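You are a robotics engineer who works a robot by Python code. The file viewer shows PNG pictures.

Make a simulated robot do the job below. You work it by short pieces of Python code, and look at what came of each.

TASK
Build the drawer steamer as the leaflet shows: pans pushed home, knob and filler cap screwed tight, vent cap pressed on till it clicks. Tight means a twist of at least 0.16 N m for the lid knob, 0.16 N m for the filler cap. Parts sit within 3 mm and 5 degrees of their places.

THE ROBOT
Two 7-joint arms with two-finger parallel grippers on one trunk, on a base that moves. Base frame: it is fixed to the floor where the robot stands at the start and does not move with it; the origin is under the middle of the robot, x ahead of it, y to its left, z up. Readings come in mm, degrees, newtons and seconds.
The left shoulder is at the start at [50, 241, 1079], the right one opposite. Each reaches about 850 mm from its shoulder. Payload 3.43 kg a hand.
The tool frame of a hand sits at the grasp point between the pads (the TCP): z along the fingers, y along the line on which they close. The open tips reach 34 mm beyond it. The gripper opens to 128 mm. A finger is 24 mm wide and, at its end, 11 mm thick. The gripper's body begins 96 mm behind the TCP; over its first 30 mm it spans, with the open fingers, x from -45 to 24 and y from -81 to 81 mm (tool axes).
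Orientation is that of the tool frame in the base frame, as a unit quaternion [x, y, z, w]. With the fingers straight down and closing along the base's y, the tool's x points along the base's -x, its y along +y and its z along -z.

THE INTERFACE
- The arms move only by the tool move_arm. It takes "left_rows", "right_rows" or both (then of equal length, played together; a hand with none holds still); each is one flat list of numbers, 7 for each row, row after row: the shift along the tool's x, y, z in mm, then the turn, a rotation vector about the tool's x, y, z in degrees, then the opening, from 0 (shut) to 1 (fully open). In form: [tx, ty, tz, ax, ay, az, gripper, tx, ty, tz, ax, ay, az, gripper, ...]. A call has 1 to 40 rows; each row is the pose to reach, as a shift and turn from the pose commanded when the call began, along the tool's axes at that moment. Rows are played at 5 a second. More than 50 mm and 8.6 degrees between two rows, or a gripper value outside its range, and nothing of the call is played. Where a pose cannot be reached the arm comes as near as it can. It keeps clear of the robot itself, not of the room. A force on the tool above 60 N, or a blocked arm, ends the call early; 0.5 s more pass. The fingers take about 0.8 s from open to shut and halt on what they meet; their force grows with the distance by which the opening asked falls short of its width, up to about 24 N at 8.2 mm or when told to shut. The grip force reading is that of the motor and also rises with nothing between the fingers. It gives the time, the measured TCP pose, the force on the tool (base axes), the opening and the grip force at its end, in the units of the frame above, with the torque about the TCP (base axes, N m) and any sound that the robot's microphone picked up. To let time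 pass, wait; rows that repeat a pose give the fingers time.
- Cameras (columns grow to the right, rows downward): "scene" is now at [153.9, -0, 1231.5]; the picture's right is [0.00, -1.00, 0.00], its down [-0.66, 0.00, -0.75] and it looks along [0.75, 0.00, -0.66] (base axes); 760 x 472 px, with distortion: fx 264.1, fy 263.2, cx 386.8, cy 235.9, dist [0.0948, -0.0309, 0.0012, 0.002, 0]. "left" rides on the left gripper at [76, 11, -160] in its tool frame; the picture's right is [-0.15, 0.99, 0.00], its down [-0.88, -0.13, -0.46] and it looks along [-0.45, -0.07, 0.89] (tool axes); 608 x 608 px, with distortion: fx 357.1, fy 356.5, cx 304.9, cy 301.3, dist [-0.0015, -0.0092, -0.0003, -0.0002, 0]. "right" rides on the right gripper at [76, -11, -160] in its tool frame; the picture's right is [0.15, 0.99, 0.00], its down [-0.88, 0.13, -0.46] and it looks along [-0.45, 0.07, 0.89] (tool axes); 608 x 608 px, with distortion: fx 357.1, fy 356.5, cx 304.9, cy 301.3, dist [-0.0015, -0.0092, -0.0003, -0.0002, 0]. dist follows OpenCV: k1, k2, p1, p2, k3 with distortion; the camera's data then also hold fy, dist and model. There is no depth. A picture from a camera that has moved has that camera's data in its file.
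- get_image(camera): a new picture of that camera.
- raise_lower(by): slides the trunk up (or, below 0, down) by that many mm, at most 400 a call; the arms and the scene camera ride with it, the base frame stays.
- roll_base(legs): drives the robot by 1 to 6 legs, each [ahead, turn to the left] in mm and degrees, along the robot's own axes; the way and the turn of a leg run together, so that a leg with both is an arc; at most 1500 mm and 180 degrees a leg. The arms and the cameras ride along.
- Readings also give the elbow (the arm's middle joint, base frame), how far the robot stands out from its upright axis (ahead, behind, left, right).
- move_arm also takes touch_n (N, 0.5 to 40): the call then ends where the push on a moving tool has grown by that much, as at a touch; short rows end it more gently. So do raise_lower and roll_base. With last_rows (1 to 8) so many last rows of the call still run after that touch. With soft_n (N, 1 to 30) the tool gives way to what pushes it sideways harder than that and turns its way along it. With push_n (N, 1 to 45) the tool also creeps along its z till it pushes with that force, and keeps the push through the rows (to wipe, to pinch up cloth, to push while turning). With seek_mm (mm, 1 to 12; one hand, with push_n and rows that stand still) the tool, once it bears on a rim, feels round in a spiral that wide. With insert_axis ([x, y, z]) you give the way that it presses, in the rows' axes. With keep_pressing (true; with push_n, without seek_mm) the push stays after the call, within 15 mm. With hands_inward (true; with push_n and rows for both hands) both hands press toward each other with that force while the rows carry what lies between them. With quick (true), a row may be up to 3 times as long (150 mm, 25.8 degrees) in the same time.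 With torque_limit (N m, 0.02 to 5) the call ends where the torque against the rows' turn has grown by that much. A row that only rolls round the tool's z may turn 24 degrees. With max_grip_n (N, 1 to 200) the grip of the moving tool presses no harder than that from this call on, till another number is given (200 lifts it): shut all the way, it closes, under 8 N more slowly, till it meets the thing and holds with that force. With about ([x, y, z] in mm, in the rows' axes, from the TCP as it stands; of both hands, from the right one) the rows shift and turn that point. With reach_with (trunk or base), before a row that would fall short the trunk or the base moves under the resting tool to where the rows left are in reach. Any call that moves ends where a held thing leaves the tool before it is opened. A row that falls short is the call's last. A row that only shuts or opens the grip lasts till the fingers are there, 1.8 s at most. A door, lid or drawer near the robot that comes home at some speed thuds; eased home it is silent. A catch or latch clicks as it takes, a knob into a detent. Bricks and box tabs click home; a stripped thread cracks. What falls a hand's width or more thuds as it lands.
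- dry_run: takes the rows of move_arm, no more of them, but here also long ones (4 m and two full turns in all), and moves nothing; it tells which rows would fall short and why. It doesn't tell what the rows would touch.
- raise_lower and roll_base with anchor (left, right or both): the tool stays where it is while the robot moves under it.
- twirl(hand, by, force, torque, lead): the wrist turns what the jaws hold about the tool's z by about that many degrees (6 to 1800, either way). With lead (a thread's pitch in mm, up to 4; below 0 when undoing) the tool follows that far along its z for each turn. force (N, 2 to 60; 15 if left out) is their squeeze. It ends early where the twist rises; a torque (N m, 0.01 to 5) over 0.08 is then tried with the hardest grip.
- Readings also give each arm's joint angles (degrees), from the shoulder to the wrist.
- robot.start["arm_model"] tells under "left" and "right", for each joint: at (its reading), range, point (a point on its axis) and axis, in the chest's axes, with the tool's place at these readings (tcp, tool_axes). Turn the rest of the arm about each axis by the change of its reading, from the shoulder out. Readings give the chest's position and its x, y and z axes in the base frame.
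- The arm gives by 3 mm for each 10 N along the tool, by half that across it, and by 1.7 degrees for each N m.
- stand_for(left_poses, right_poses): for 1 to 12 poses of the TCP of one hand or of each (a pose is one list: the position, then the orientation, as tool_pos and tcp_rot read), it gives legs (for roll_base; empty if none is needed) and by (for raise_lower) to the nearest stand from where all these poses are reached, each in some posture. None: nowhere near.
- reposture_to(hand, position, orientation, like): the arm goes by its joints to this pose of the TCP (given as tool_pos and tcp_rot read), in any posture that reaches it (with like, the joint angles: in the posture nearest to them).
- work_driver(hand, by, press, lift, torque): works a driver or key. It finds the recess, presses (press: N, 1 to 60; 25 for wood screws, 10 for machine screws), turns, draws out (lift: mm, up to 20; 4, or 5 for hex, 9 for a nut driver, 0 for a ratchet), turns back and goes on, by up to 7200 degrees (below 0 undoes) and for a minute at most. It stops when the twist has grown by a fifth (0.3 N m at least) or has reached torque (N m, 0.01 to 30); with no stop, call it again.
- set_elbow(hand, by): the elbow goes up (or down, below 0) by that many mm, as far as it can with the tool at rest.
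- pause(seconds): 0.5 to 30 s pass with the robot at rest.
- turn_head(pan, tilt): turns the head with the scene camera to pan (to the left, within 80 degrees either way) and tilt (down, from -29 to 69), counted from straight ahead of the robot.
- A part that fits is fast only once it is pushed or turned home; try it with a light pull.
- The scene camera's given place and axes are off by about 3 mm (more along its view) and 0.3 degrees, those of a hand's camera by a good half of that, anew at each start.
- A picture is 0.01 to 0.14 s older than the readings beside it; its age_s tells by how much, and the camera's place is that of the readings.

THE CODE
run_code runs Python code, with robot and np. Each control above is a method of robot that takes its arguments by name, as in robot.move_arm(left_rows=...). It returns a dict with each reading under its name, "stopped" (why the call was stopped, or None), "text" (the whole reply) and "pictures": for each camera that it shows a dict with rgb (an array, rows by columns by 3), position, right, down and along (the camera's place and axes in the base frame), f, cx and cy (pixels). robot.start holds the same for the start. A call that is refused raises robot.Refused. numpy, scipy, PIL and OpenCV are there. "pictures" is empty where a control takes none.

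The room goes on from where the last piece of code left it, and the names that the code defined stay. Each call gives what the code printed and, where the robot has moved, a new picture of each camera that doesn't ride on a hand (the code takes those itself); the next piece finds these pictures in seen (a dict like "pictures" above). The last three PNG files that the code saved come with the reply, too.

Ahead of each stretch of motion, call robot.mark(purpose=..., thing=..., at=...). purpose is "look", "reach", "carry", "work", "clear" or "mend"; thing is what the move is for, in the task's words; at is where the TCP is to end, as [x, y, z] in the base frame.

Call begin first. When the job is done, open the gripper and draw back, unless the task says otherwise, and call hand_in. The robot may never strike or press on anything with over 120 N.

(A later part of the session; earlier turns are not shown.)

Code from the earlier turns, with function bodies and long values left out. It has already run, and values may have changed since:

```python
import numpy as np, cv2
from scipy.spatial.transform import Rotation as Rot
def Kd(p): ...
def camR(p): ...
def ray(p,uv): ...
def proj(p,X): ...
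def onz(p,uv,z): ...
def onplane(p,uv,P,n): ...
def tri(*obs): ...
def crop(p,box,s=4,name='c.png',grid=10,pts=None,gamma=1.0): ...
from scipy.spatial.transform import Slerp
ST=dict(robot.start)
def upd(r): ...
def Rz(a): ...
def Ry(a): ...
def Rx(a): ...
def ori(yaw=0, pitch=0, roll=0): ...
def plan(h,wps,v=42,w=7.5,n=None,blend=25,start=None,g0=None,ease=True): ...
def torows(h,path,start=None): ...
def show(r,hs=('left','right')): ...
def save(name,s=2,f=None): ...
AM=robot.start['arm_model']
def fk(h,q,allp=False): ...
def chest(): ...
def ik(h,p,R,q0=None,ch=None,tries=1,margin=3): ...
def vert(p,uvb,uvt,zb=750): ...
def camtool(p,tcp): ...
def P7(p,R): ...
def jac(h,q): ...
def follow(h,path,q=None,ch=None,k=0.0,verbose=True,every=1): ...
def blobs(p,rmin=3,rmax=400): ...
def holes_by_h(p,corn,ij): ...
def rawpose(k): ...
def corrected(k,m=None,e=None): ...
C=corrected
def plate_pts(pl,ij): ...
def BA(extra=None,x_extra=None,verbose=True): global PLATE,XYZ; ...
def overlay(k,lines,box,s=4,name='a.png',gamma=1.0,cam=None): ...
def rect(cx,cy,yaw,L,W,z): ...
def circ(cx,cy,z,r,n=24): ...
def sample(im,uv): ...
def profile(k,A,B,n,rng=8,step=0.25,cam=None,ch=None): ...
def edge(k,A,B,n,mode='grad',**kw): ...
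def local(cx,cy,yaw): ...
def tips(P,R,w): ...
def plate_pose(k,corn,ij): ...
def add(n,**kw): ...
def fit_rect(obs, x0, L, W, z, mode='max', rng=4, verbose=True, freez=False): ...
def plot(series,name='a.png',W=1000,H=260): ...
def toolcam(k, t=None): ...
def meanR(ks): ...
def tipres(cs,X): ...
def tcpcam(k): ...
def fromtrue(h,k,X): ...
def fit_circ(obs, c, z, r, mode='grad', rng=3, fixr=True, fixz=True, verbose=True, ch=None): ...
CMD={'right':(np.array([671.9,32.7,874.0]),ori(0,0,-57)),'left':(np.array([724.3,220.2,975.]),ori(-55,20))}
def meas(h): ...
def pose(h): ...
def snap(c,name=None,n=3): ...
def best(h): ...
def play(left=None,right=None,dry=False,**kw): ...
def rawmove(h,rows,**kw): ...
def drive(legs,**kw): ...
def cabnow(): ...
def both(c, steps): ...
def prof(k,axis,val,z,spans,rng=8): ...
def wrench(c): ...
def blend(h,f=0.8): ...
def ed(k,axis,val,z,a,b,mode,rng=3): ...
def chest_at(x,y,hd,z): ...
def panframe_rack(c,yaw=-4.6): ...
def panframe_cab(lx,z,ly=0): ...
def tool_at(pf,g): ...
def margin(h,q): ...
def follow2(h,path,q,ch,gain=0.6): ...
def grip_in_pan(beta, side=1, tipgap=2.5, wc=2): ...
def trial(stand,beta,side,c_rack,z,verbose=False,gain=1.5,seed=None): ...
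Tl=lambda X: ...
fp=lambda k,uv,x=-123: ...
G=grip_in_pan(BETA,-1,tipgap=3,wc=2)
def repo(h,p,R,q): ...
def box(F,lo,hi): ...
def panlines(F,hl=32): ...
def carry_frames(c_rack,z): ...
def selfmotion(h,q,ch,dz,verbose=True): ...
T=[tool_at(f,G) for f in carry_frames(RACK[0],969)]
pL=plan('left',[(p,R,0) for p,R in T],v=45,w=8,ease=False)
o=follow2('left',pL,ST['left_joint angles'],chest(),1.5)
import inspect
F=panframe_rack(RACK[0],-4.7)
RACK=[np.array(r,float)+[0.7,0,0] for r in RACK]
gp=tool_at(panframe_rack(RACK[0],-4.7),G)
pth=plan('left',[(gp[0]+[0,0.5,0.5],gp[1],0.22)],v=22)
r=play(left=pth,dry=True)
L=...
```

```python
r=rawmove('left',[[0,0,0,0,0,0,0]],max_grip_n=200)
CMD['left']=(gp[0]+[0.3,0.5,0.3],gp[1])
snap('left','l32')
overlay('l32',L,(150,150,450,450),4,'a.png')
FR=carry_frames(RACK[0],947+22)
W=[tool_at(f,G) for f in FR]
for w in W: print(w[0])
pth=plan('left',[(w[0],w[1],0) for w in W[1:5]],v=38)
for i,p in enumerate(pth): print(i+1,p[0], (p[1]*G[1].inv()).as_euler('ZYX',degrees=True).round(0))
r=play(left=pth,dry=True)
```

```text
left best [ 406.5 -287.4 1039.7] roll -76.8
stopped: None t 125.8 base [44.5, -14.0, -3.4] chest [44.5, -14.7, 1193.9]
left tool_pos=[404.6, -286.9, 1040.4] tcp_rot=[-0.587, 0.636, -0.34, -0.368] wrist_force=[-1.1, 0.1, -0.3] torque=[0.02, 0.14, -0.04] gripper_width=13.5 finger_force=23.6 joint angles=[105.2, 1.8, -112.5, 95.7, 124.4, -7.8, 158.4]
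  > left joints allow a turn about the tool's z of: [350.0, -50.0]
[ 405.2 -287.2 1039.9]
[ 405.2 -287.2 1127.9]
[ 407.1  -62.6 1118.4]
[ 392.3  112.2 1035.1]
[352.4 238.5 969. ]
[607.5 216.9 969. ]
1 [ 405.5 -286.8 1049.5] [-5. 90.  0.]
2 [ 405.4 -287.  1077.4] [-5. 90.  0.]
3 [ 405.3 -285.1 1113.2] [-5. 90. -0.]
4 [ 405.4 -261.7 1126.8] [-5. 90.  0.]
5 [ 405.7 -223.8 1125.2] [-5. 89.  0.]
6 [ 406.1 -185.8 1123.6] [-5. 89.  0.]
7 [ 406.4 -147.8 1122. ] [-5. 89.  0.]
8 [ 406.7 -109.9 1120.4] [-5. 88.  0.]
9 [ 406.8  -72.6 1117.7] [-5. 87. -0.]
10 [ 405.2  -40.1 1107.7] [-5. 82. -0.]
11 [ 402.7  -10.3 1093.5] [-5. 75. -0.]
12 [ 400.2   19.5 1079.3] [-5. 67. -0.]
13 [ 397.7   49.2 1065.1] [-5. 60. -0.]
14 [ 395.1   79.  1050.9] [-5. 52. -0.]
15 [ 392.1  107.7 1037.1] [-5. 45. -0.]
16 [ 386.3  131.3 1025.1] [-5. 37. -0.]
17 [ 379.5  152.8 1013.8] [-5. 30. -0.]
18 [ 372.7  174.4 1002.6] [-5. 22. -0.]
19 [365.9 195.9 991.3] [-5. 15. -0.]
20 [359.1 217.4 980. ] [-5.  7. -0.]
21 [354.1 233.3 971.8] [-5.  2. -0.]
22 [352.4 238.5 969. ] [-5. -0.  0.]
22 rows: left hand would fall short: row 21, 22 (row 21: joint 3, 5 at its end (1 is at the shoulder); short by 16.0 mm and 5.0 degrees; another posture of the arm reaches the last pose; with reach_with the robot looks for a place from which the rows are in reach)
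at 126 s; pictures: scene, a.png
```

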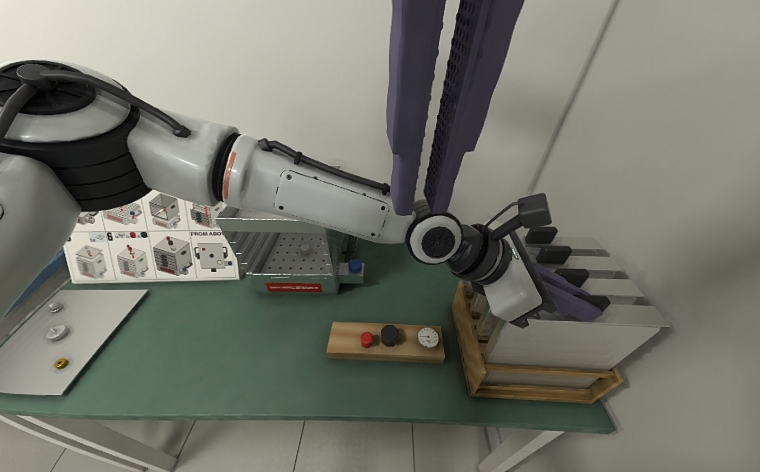

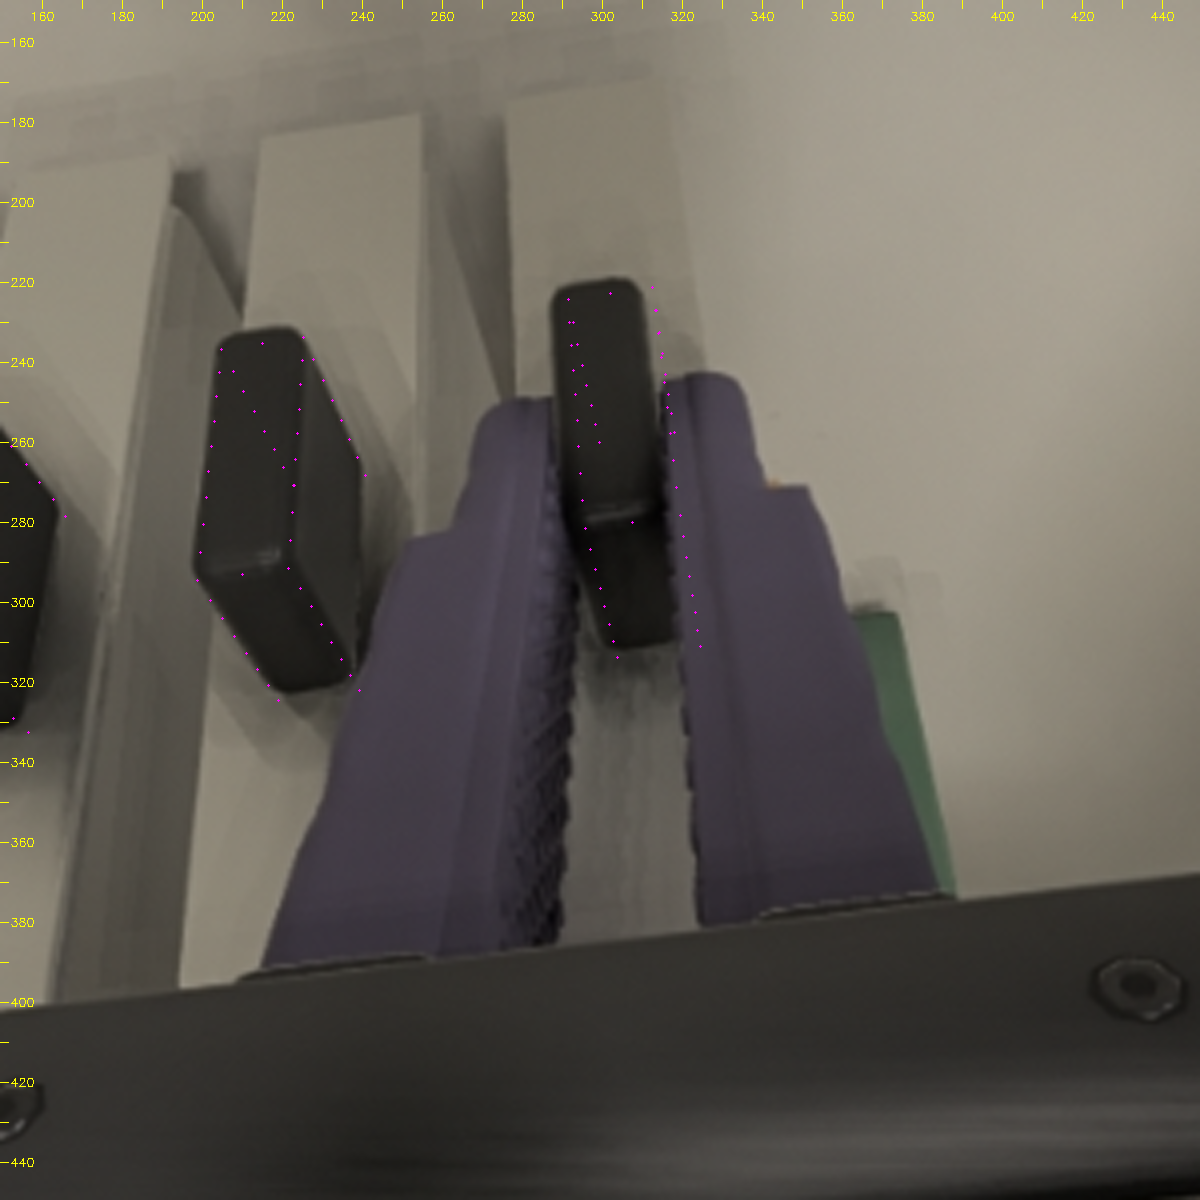

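```python
def liftpath(c_rack,stop_frac=0.2,z=969,v=38):
    FR=carry_frames(c_rack,z); W=[tool_at(f,G) for f in FR]
    up=W[0][0]+[0,0,93]
    sl=Slerp([0,1],Rot.concatenate([W[2][1],W[3][1]]))
    mid=(W[2][0]+(W[3][0]-W[2][0])*stop_frac,sl(stop_frac))
    return plan('left',[(up,W[0][1],0),(up+Rz(-4.7).apply([0,60,0]),W[0][1],0),(W[2][0],W[2][1],0),(mid[0],mid[1],0)],v=v,blend=10),W
pth,W=liftpath(RACK[0],0.25,v=36)
for i,p in enumerate(pth): print(i+1,p[0])
r=play(left=pth,dry=True)
o=follow2('left',pth,ST['left_joint angles'],chest())
for x in o: print(x[0].round(0),x[1].round(0),round(x[2],1))
```

```text
1 [ 405.5 -286.8 1050.8]
2 [ 405.4 -287.  1081.7]
3 [ 405.2 -287.2 1117.7]
4 [ 406.9 -266.5 1132.9]
5 [ 409.7 -230.6 1132.8]
6 [ 409.5 -194.7 1130. ]
7 [ 408.9 -158.9 1126.9]
8 [ 408.2 -123.  1123.7]
9 [ 407.6  -87.2 1120.5]
10 [ 406.3  -53.2 1113.9]
11 [ 404.2  -27.7 1101.8]
12 [ 403.4  -18.9 1097.6]
12 rows: every row is in reach
[ 107.    2. -112.   96.  129.   -8.  156.] [ 408.  197. 1278.] 0.0
[ 111.    3. -110.   96.  133.  -11.  155.] [ 402.  201. 1296.] 0.0
[ 114.    4. -108.   96.  136.  -14.  155.] [ 395.  205. 1315.] 0.0
[ 116.    8. -107.   99.  137.  -16.  154.] [ 392.  228. 1323.] 0.0
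[ 116.   14. -107.  104.  138.  -17.  152.] [ 390.  263. 1321.] 0.0
[ 116.   21. -108.  109.  137.  -17.  150.] [ 384.  299. 1317.] 0.0
[ 115.   28. -108.  114.  136.  -19.  147.] [ 375.  335. 1310.] 0.0
[ 115.   35. -108.  118.  136.  -21.  145.] [ 363.  370. 1298.] 0.0
[ 113.   43. -107.  122.  135.  -25.  141.] [ 345.  405. 1283.] 0.0
[ 112.   50. -107.  125.  134.  -27.  138.] [ 324.  436. 1268.] 0.0
[ 111.   57. -109.  130.  128.  -25.  134.] [ 301.  460. 1255.] 0.0
[ 111.   59. -109.  132.  126.  -25.  132.] [ 292.  468. 1250.] 0.0
at 126 s; pictures: scene
```

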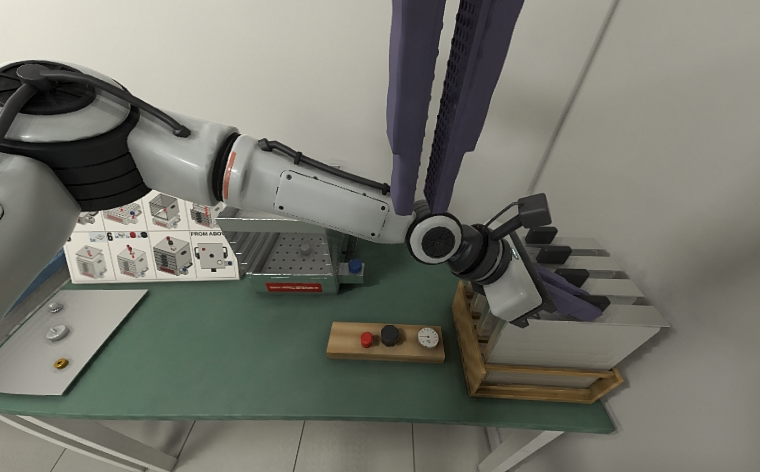

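```python
def liftpath(c_rack,stop_frac=0.2,z=969,v=38):
    FR=carry_frames(c_rack,z); W=[tool_at(f,G) for f in FR]
    p0=pose('left')[0]; R0=W[0][1]; side=Rz(-4.7).apply([0,1,0])
    first=[(p0+[0,0,dz]+side*dy,R0,0) for dz,dy in((13,0),(48,0),(85,0),(93,24))]
    sl=Slerp([0,1],Rot.concatenate([W[2][1],W[3][1]]))
    mid=(W[2][0]+(W[3][0]-W[2][0])*stop_frac,sl(stop_frac))
    rest=plan('left',[(W[2][0],W[2][1],0),(mid[0],mid[1],0)],v=v,blend=20,start=first[-1][:2],ease=False,g0=0)
    a=rest[-2]; b=rest[-1]; s2=Slerp([0,1],Rot.concatenate([a[1],b[1]]))
    rest.insert(-1,(a[0]+(b[0]-a[0])*0.72,s2(0.72),0))
    return first+rest,W
pth,W=liftpath(RACK[0],0.25,v=38)
r=play(left=pth,dry=True)
if 'every row is in reach' in r['text']:
    robot.mark(purpose='carry',thing='pan',at=W[4][0].tolist())
    play(left=pth)
snap('left','l33'); save('l33',2,'a.png')
q,mg=selfmotion('left',ST['left_joint angles'],chest(),-240); print(q,mg)
```

```text
12 rows: every row is in reach
left cmd [ 403.4  -18.9 1097.6] best [ 405.9  -18.  1098. ] rot err [0.63, -0.03, -0.45] elbow [294.8, 471.2, 1243.1]
stopped: None t 128.7 base [44.6, -14.0, -3.4] chest [45.7, -14.1, 1195.3]
left tool_pos=[405.0, -18.3, 1096.4] tcp_rot=[-0.54, 0.676, -0.404, -0.298] wrist_force=[0.0, 0.2, -4.0] torque=[0.4, 0.04, -0.02] gripper_width=13.5 finger_force=23.6 joint angles=[107.7, 59.2, -105.8, 131.3, 123.4, -26.8, 133.8]
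  > left joints allow a turn about the tool's z of: [320.0, -70.0]
      [ 107.   59. -105.  131.  123.  -27.  135.] 0
      [ 88.  60. -84. 131. 111. -36. 143.] -48
      [ 69.  57. -63. 131. 103. -46. 148.] -101
      [ 52.  49. -42. 131.  96. -59. 150.] -164
      [ 39.  35. -25. 131.  88. -77. 151.] -233
[ 38.   32.8 -23.6 131.3  87.4 -79.1 151.1] [63.4 55.8 42.4 12.7 41.5 35.9 20.7]
at 129 s; pictures: scene, a.png
```

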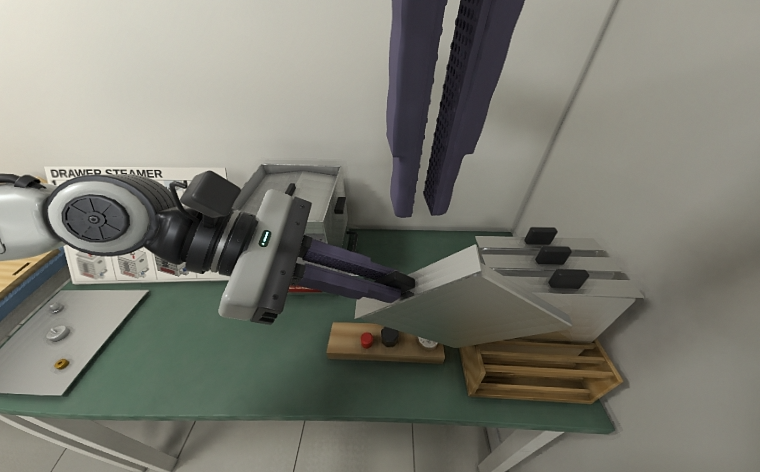

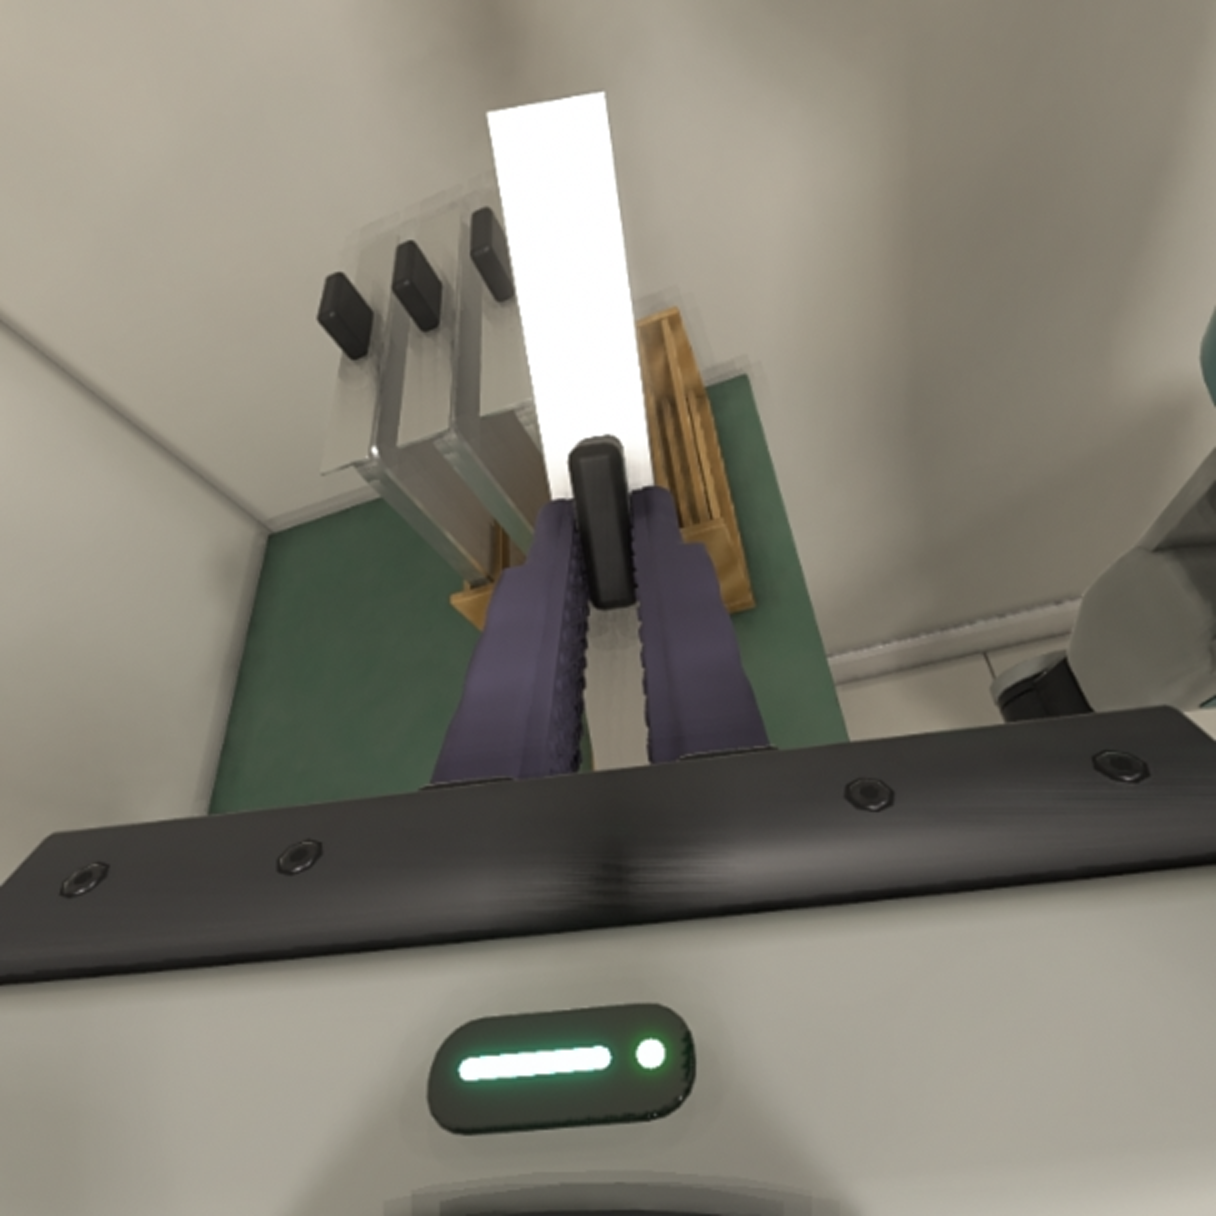

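```python
snap('scene','s33'); snap('right','r33')
crop('s33',(330,200,680,420),4,'a.png')
crop('s30',(330,200,680,420),4,'b.png')
save('r33',2,'c.png')
print(ST['left_wrist_force'],ST['left_torque'], ST.get('sound'))
```

```text
[0.0, 0.2, -4.0] [0.4, 0.04, -0.02] None
at 129 s; pictures: a.png, b.png, c.png
```

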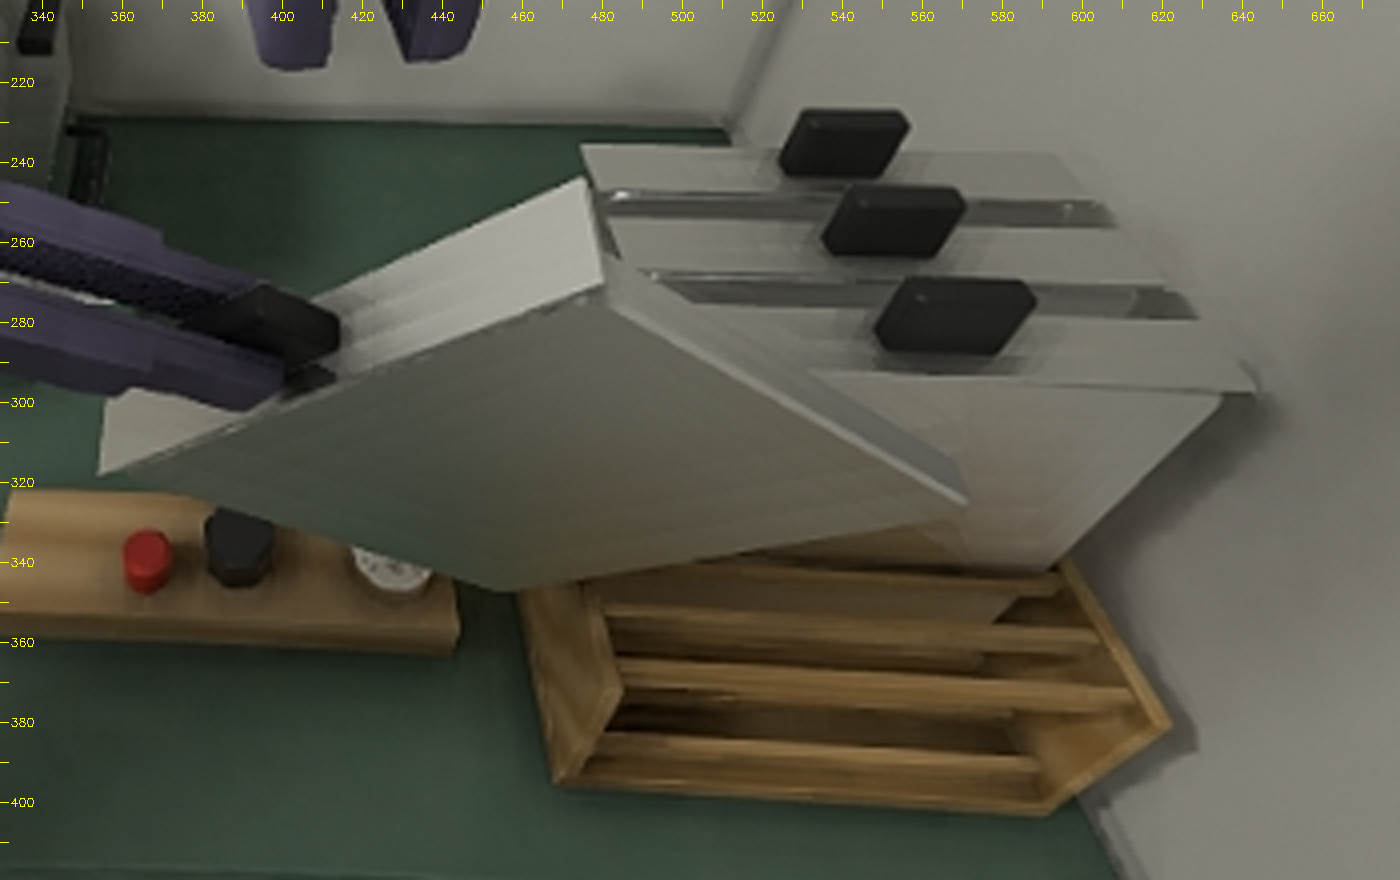

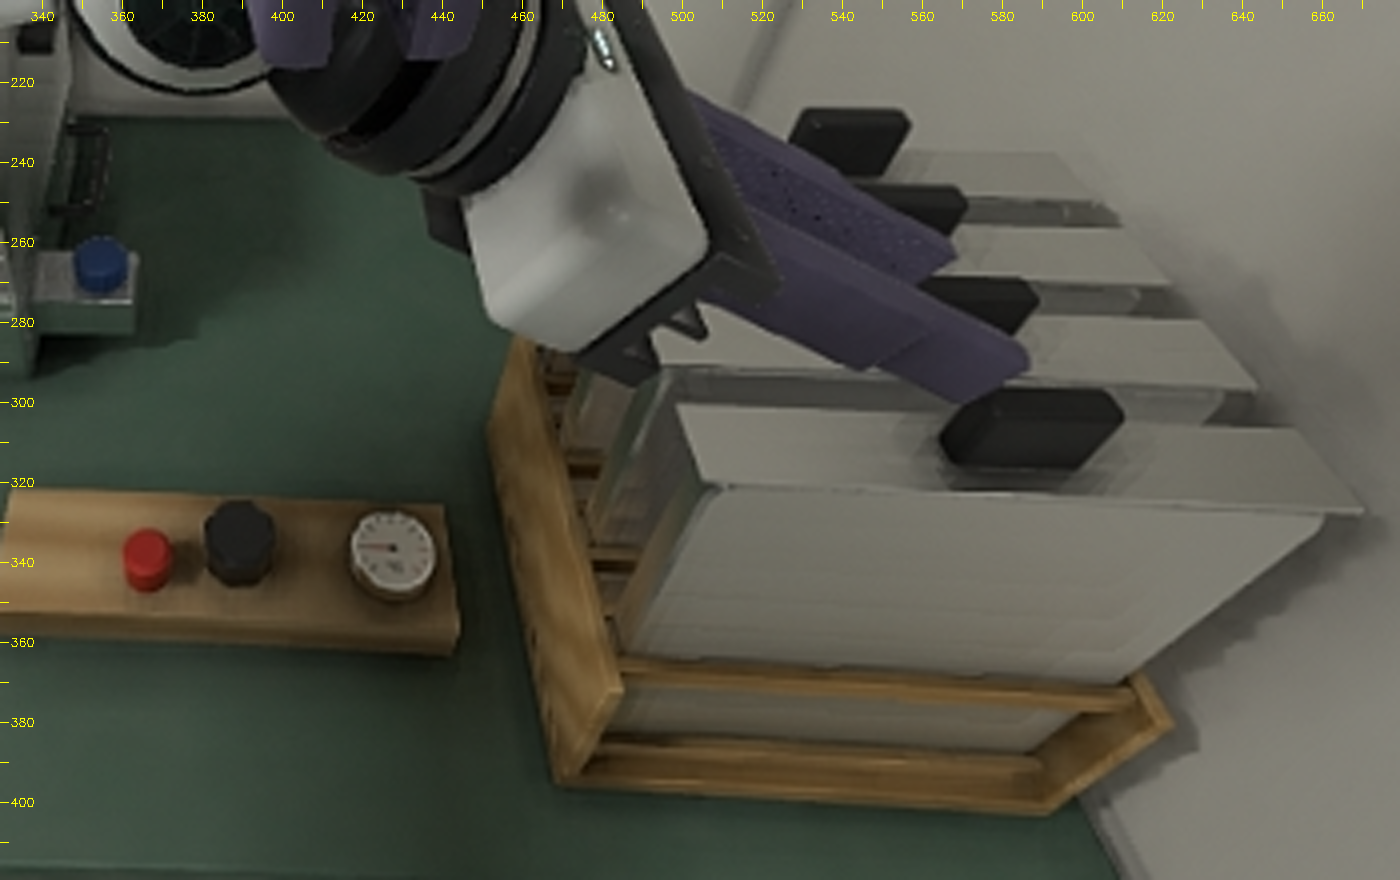

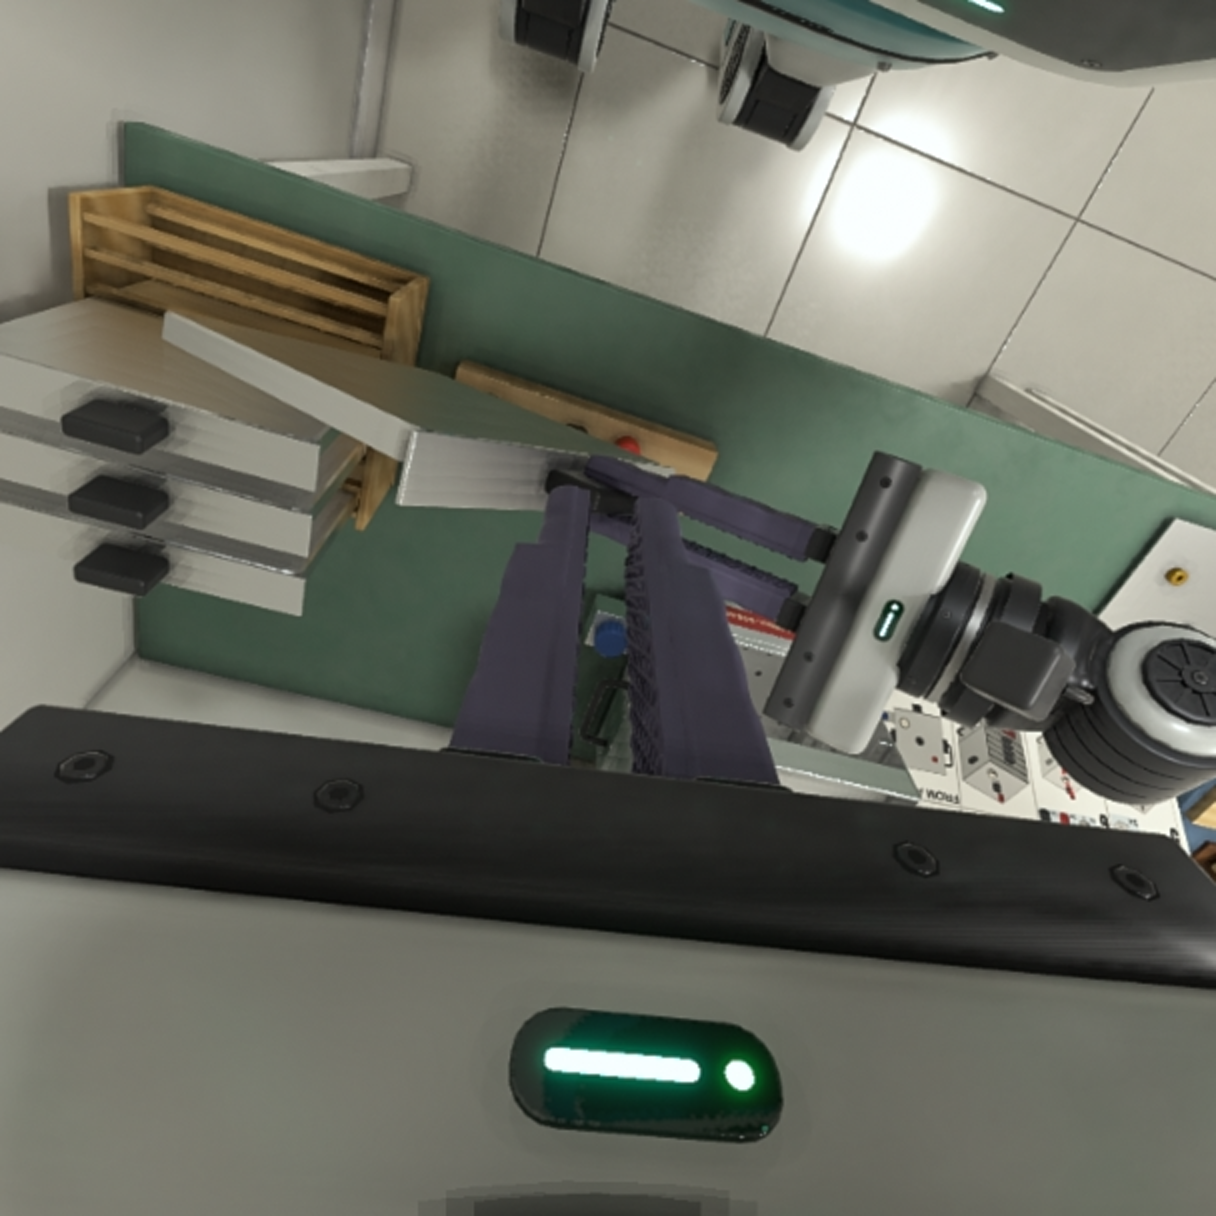

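```python
crop('r33',(20,70,240,290),5,'a.png')
crop('r33',(170,150,390,310),6,'b.png')
crop('l33',(200,20,420,330),4,'c.png')
```

```text
at 129 s; pictures: a.png, b.png, c.png
```

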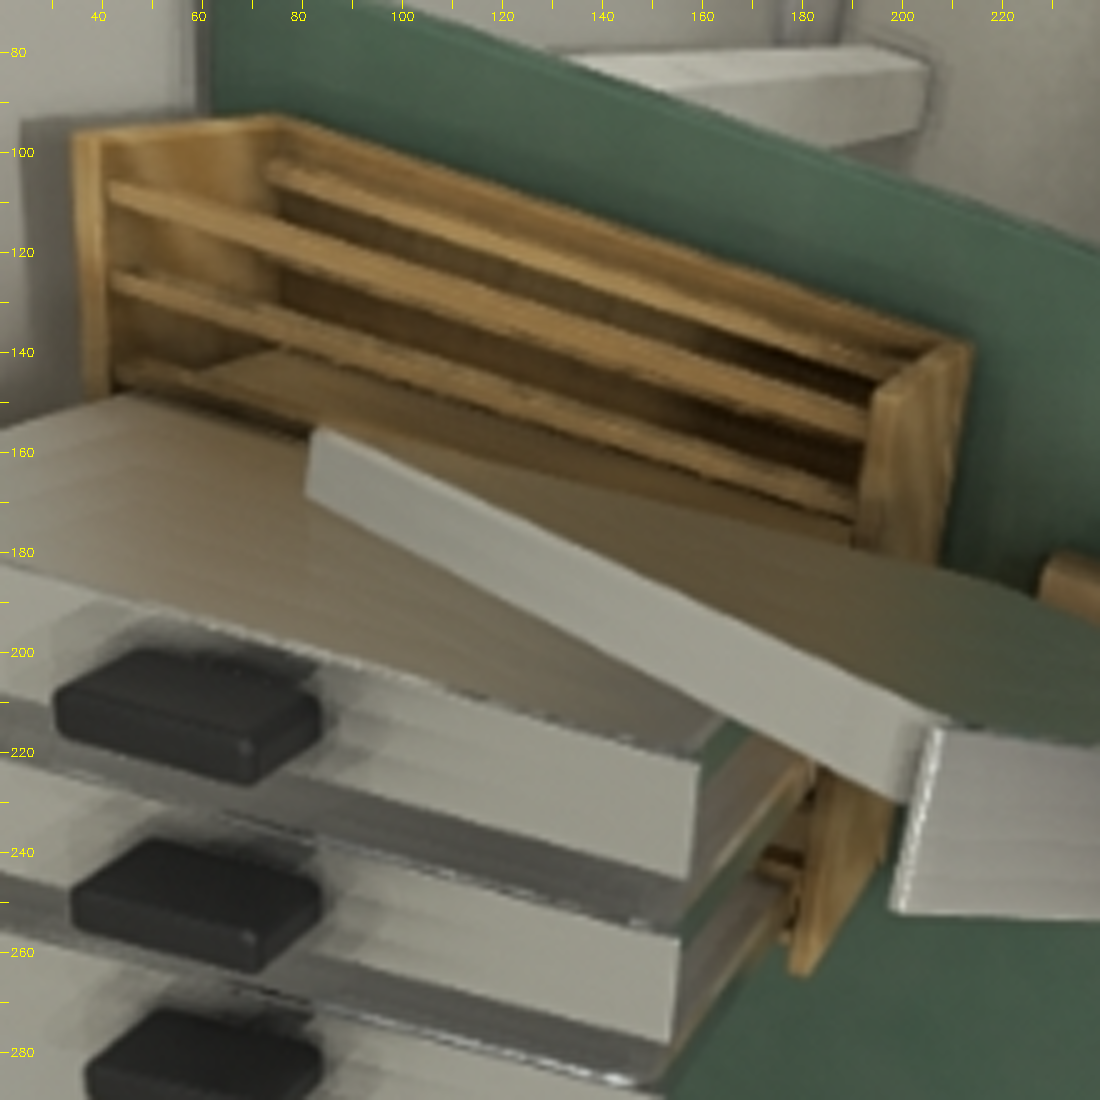

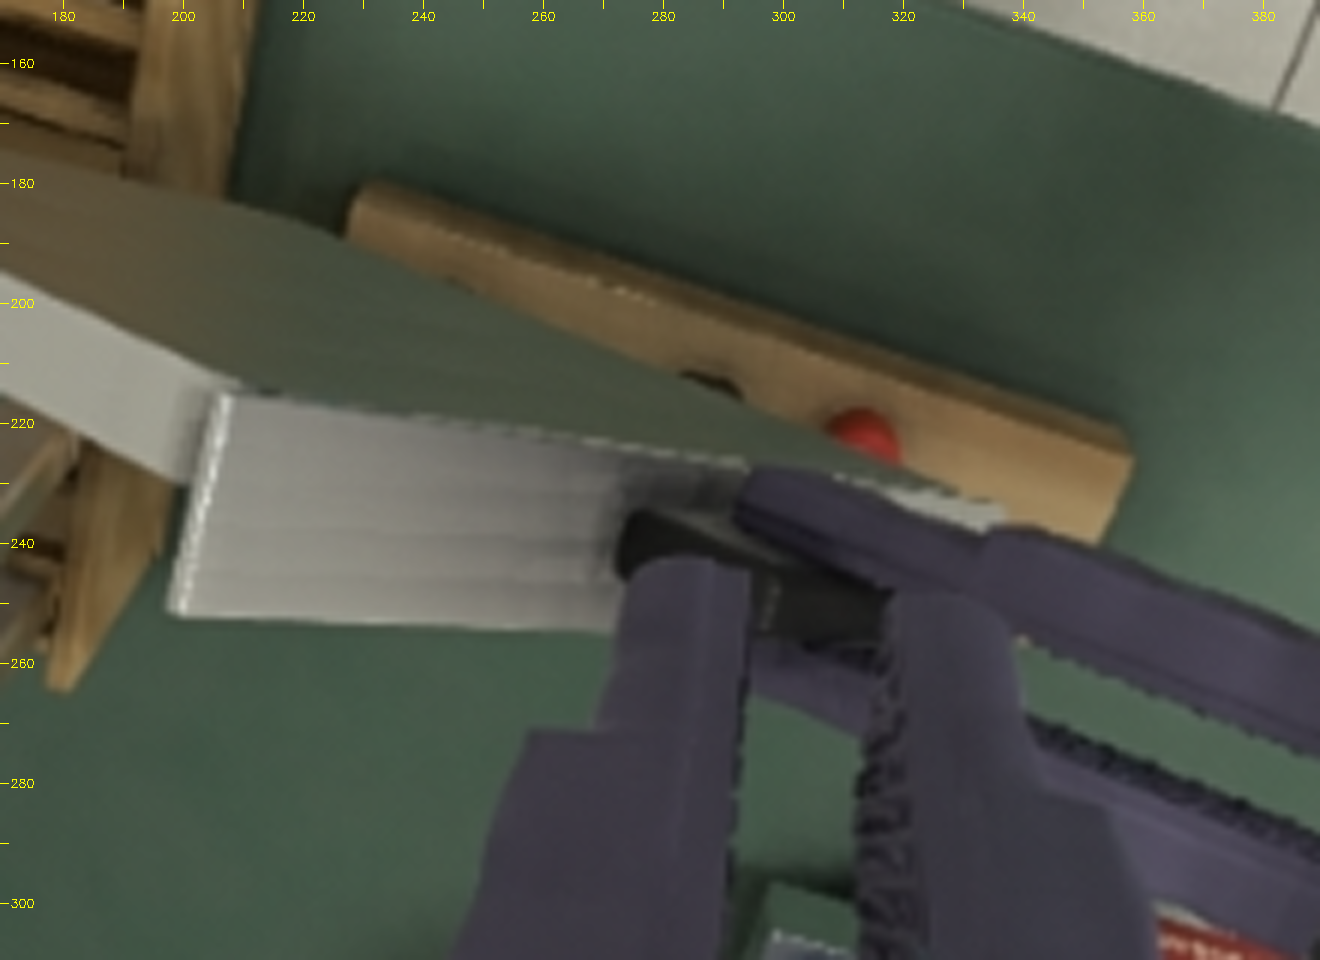

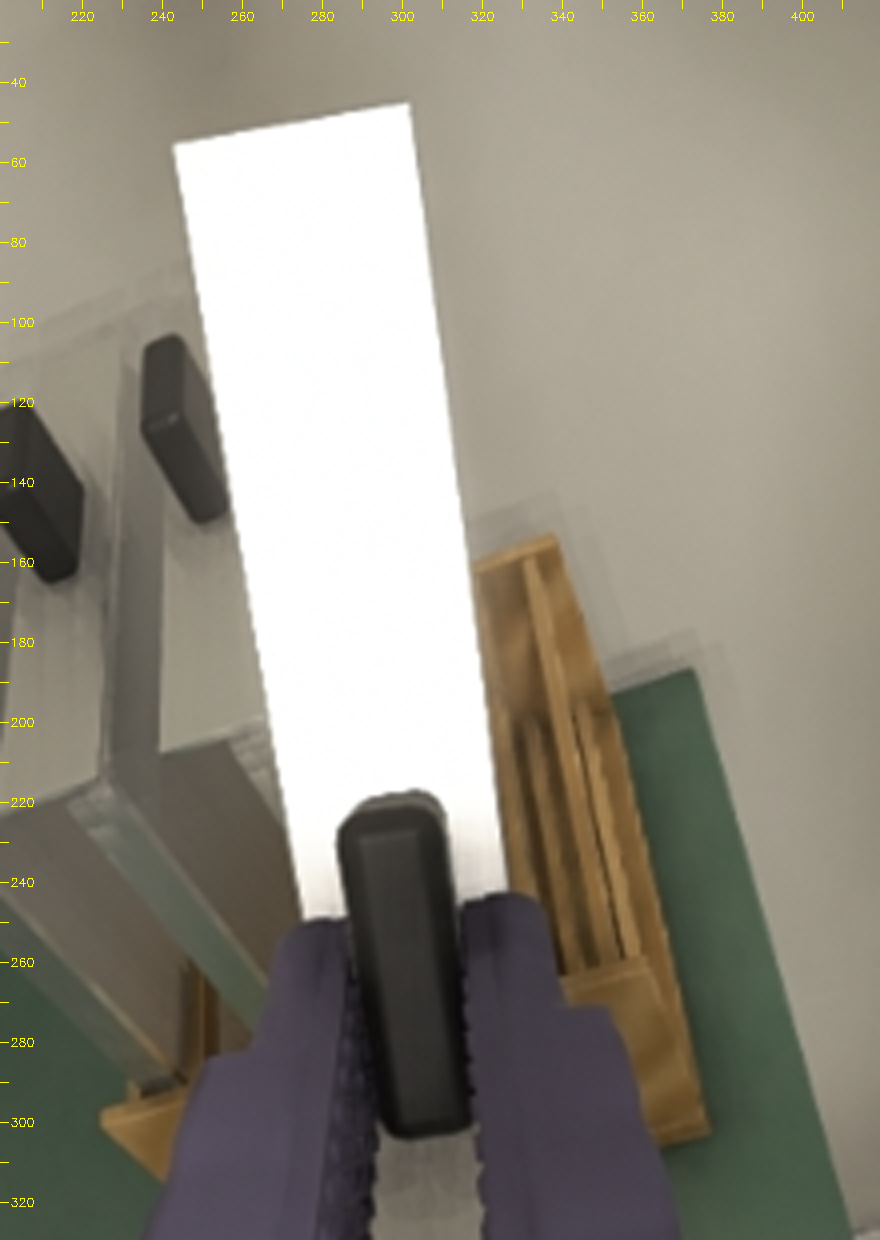

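```python
S,Rr,Lc=C('s33'),C('r33'),C('l33')
print('rack R board front top outer',tri((S,(622,380.5)),(Rr,(34.5,96)),(Lc,(338,153))))
print('rack L board front top inner',tri((S,(485.3,372.5)),(Rr,(194.5,147)),(Lc,(360,258.5))))
print('rack L board back top outer',tri((Rr,(181.5,264.5)),(Lc,(224.8,299.5))))
A=tri((S,(475.3,243.8)),(Rr,(197.7,252)),(Lc,(243,55.5))); B=tri((S,(480.3,270.5)),(Rr,(205.8,215)),(Lc,(301.5,45))); print('plate right top/bottom',A,B)
Cc=tri((S,(354,318)),(Rr,(336,234))); print('plate left bottom',Cc)
D=tri((S,(571.5,325)),(Rr,(83,154.5))); print('far right bottom',D)
E=tri((S,(568,314)),(Rr,(80.5,168.5))); print('far right top',E)
F0=tri((S,(457,347.5)),(Rr,(216,185))); print('far left bottom',F0)
print(np.linalg.norm(B[0]-Cc[0]),np.linalg.norm(D[0]-B[0]),np.linalg.norm(D[0]-F0[0]))
```

```text
rack R board front top outer (array([ 362.2, -420.8,  872.1]), [1.1, 0.9, 1.0])
rack L board front top inner (array([ 380.7, -204.7,  869. ]), [0.8, 1.3, 1.6])
rack L board back top outer (array([ 573.6, -209.5,  879.9]), [0.8, 0.8])
plate right top/bottom (array([ 397.7, -129.3, 1161.5]), [1.0, 0.3, 0.9]) (array([ 367.3, -126.7, 1154.1]), [1.3, 0.1, 1.2])
plate left bottom (array([418.6,  12.4, 991.5]), [0.1, 0.1])
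far right bottom (array([ 385.1, -291.8, 1009.4]), [0.1, 0.1])
far right top (array([ 400.3, -294.3, 1012.6]), [0.3, 0.3])
far left bottom (array([ 429.4, -170.1,  859.7]), [1.7, 1.7])
220.04376837347604 220.25653225273476 197.94814977665231
at 129 s; pictures: none, as the robot has not moved
```

```python
from scipy.optimize import least_squares
TP,TR=best('left'); print(TP)
obs=[('s33',(0,-1,1),(475.3,243.8)),('r33',(0,-1,1),(197.7,252)),('l33',(0,-1,1),(243,55.5)),
     ('s33',(0,-1,-1),(480.3,270.5)),('r33',(0,-1,-1),(205.8,215)),('l33',(0,-1,-1),(301.5,45)),
     ('s33',(0,1,-1),(354,318)),('r33',(0,1,-1),(336,234)),
     ('s33',(1,-1,-1),(571.5,325)),('r33',(1,-1,-1),(83,154.5)),('s33',(1,-1,1),(568,314)),('r33',(1,-1,1),(80.5,168.5)),
     ('s33',(1,1,-1),(457,347.5)),('r33',(1,1,-1),(216,185))]
def pt(c,x):
    return np.array([0,c[1]*x[6],c[2]*16]) if c[0]==0 else np.array([x[7],c[1]*x[8],x[9] if c[2]>0 else -16])
R0=TR*grip_in_pan(11,-1)[1].inv()
def res(x):
    R=R0*Rot.from_rotvec(x[3:6],degrees=True); return np.concatenate([proj(C(k),x[:3]+R.apply(pt(c,x)))-uv for k,c,uv in obs])
s=least_squares(res,[*(TP+[0,-30,-20]),0,0,0,107,220,103,4]); x=s.x; print(x.round(1),res(x).round(1).reshape(-1,2).tolist())
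PF=(x[:3],R0*Rot.from_rotvec(x[3:6],degrees=True))
g=(PF[1].inv().apply(TP-PF[0]),PF[1].inv()*TR); print('TCP in pan',g[0],'tool z',g[1].apply([0,0,1]),'tool y',g[1].apply([0,1,0]),'tips',g[0]+g[1].apply([[12,0,34],[-12,0,34]]))
LL=box(PF,(-32,-20,-6.5),(0,20,6.5))+box(PF,(0,-x[6],-16),(0.01,x[6],16))+box(PF,(2,-x[8],-16),(x[7],x[8],x[9]))
overlay('s33',LL,(330,200,680,420),4,'a.png'); overlay('r33',LL,(60,130,380,310),4,'b.png'); overlay('l33',LL,(200,20,420,400),3,'c.png')
```

```text
[ 405.9  -18.  1098. ]
[ 408.2  -58.8 1076.2   -0.    -0.    -1.4  110.4  226.7   99.5    0.2] [[-0.2, -1.7], [-0.6, 0.7], [-0.1, 0.4], [0.1, -1.7], [-0.1, 0.2], [1.8, 0.1], [0.4, 0.7], [-0.3, -0.7], [0.0, 1.0], [-0.7, -0.4], [-0.9, 0.5], [0.0, 0.1], [-1.4, -1.1], [-0.7, 0.2]]
TCP in pan [-45.5   8.8  -1. ] tool z [ 1.  -0.2 -0. ] tool y [-0.  0. -1.] tips [[-13.9  -8.7  -1. ]
 [ -9.9  15.   -1. ]]
at 129 s; pictures: a.png, b.png, c.png
```

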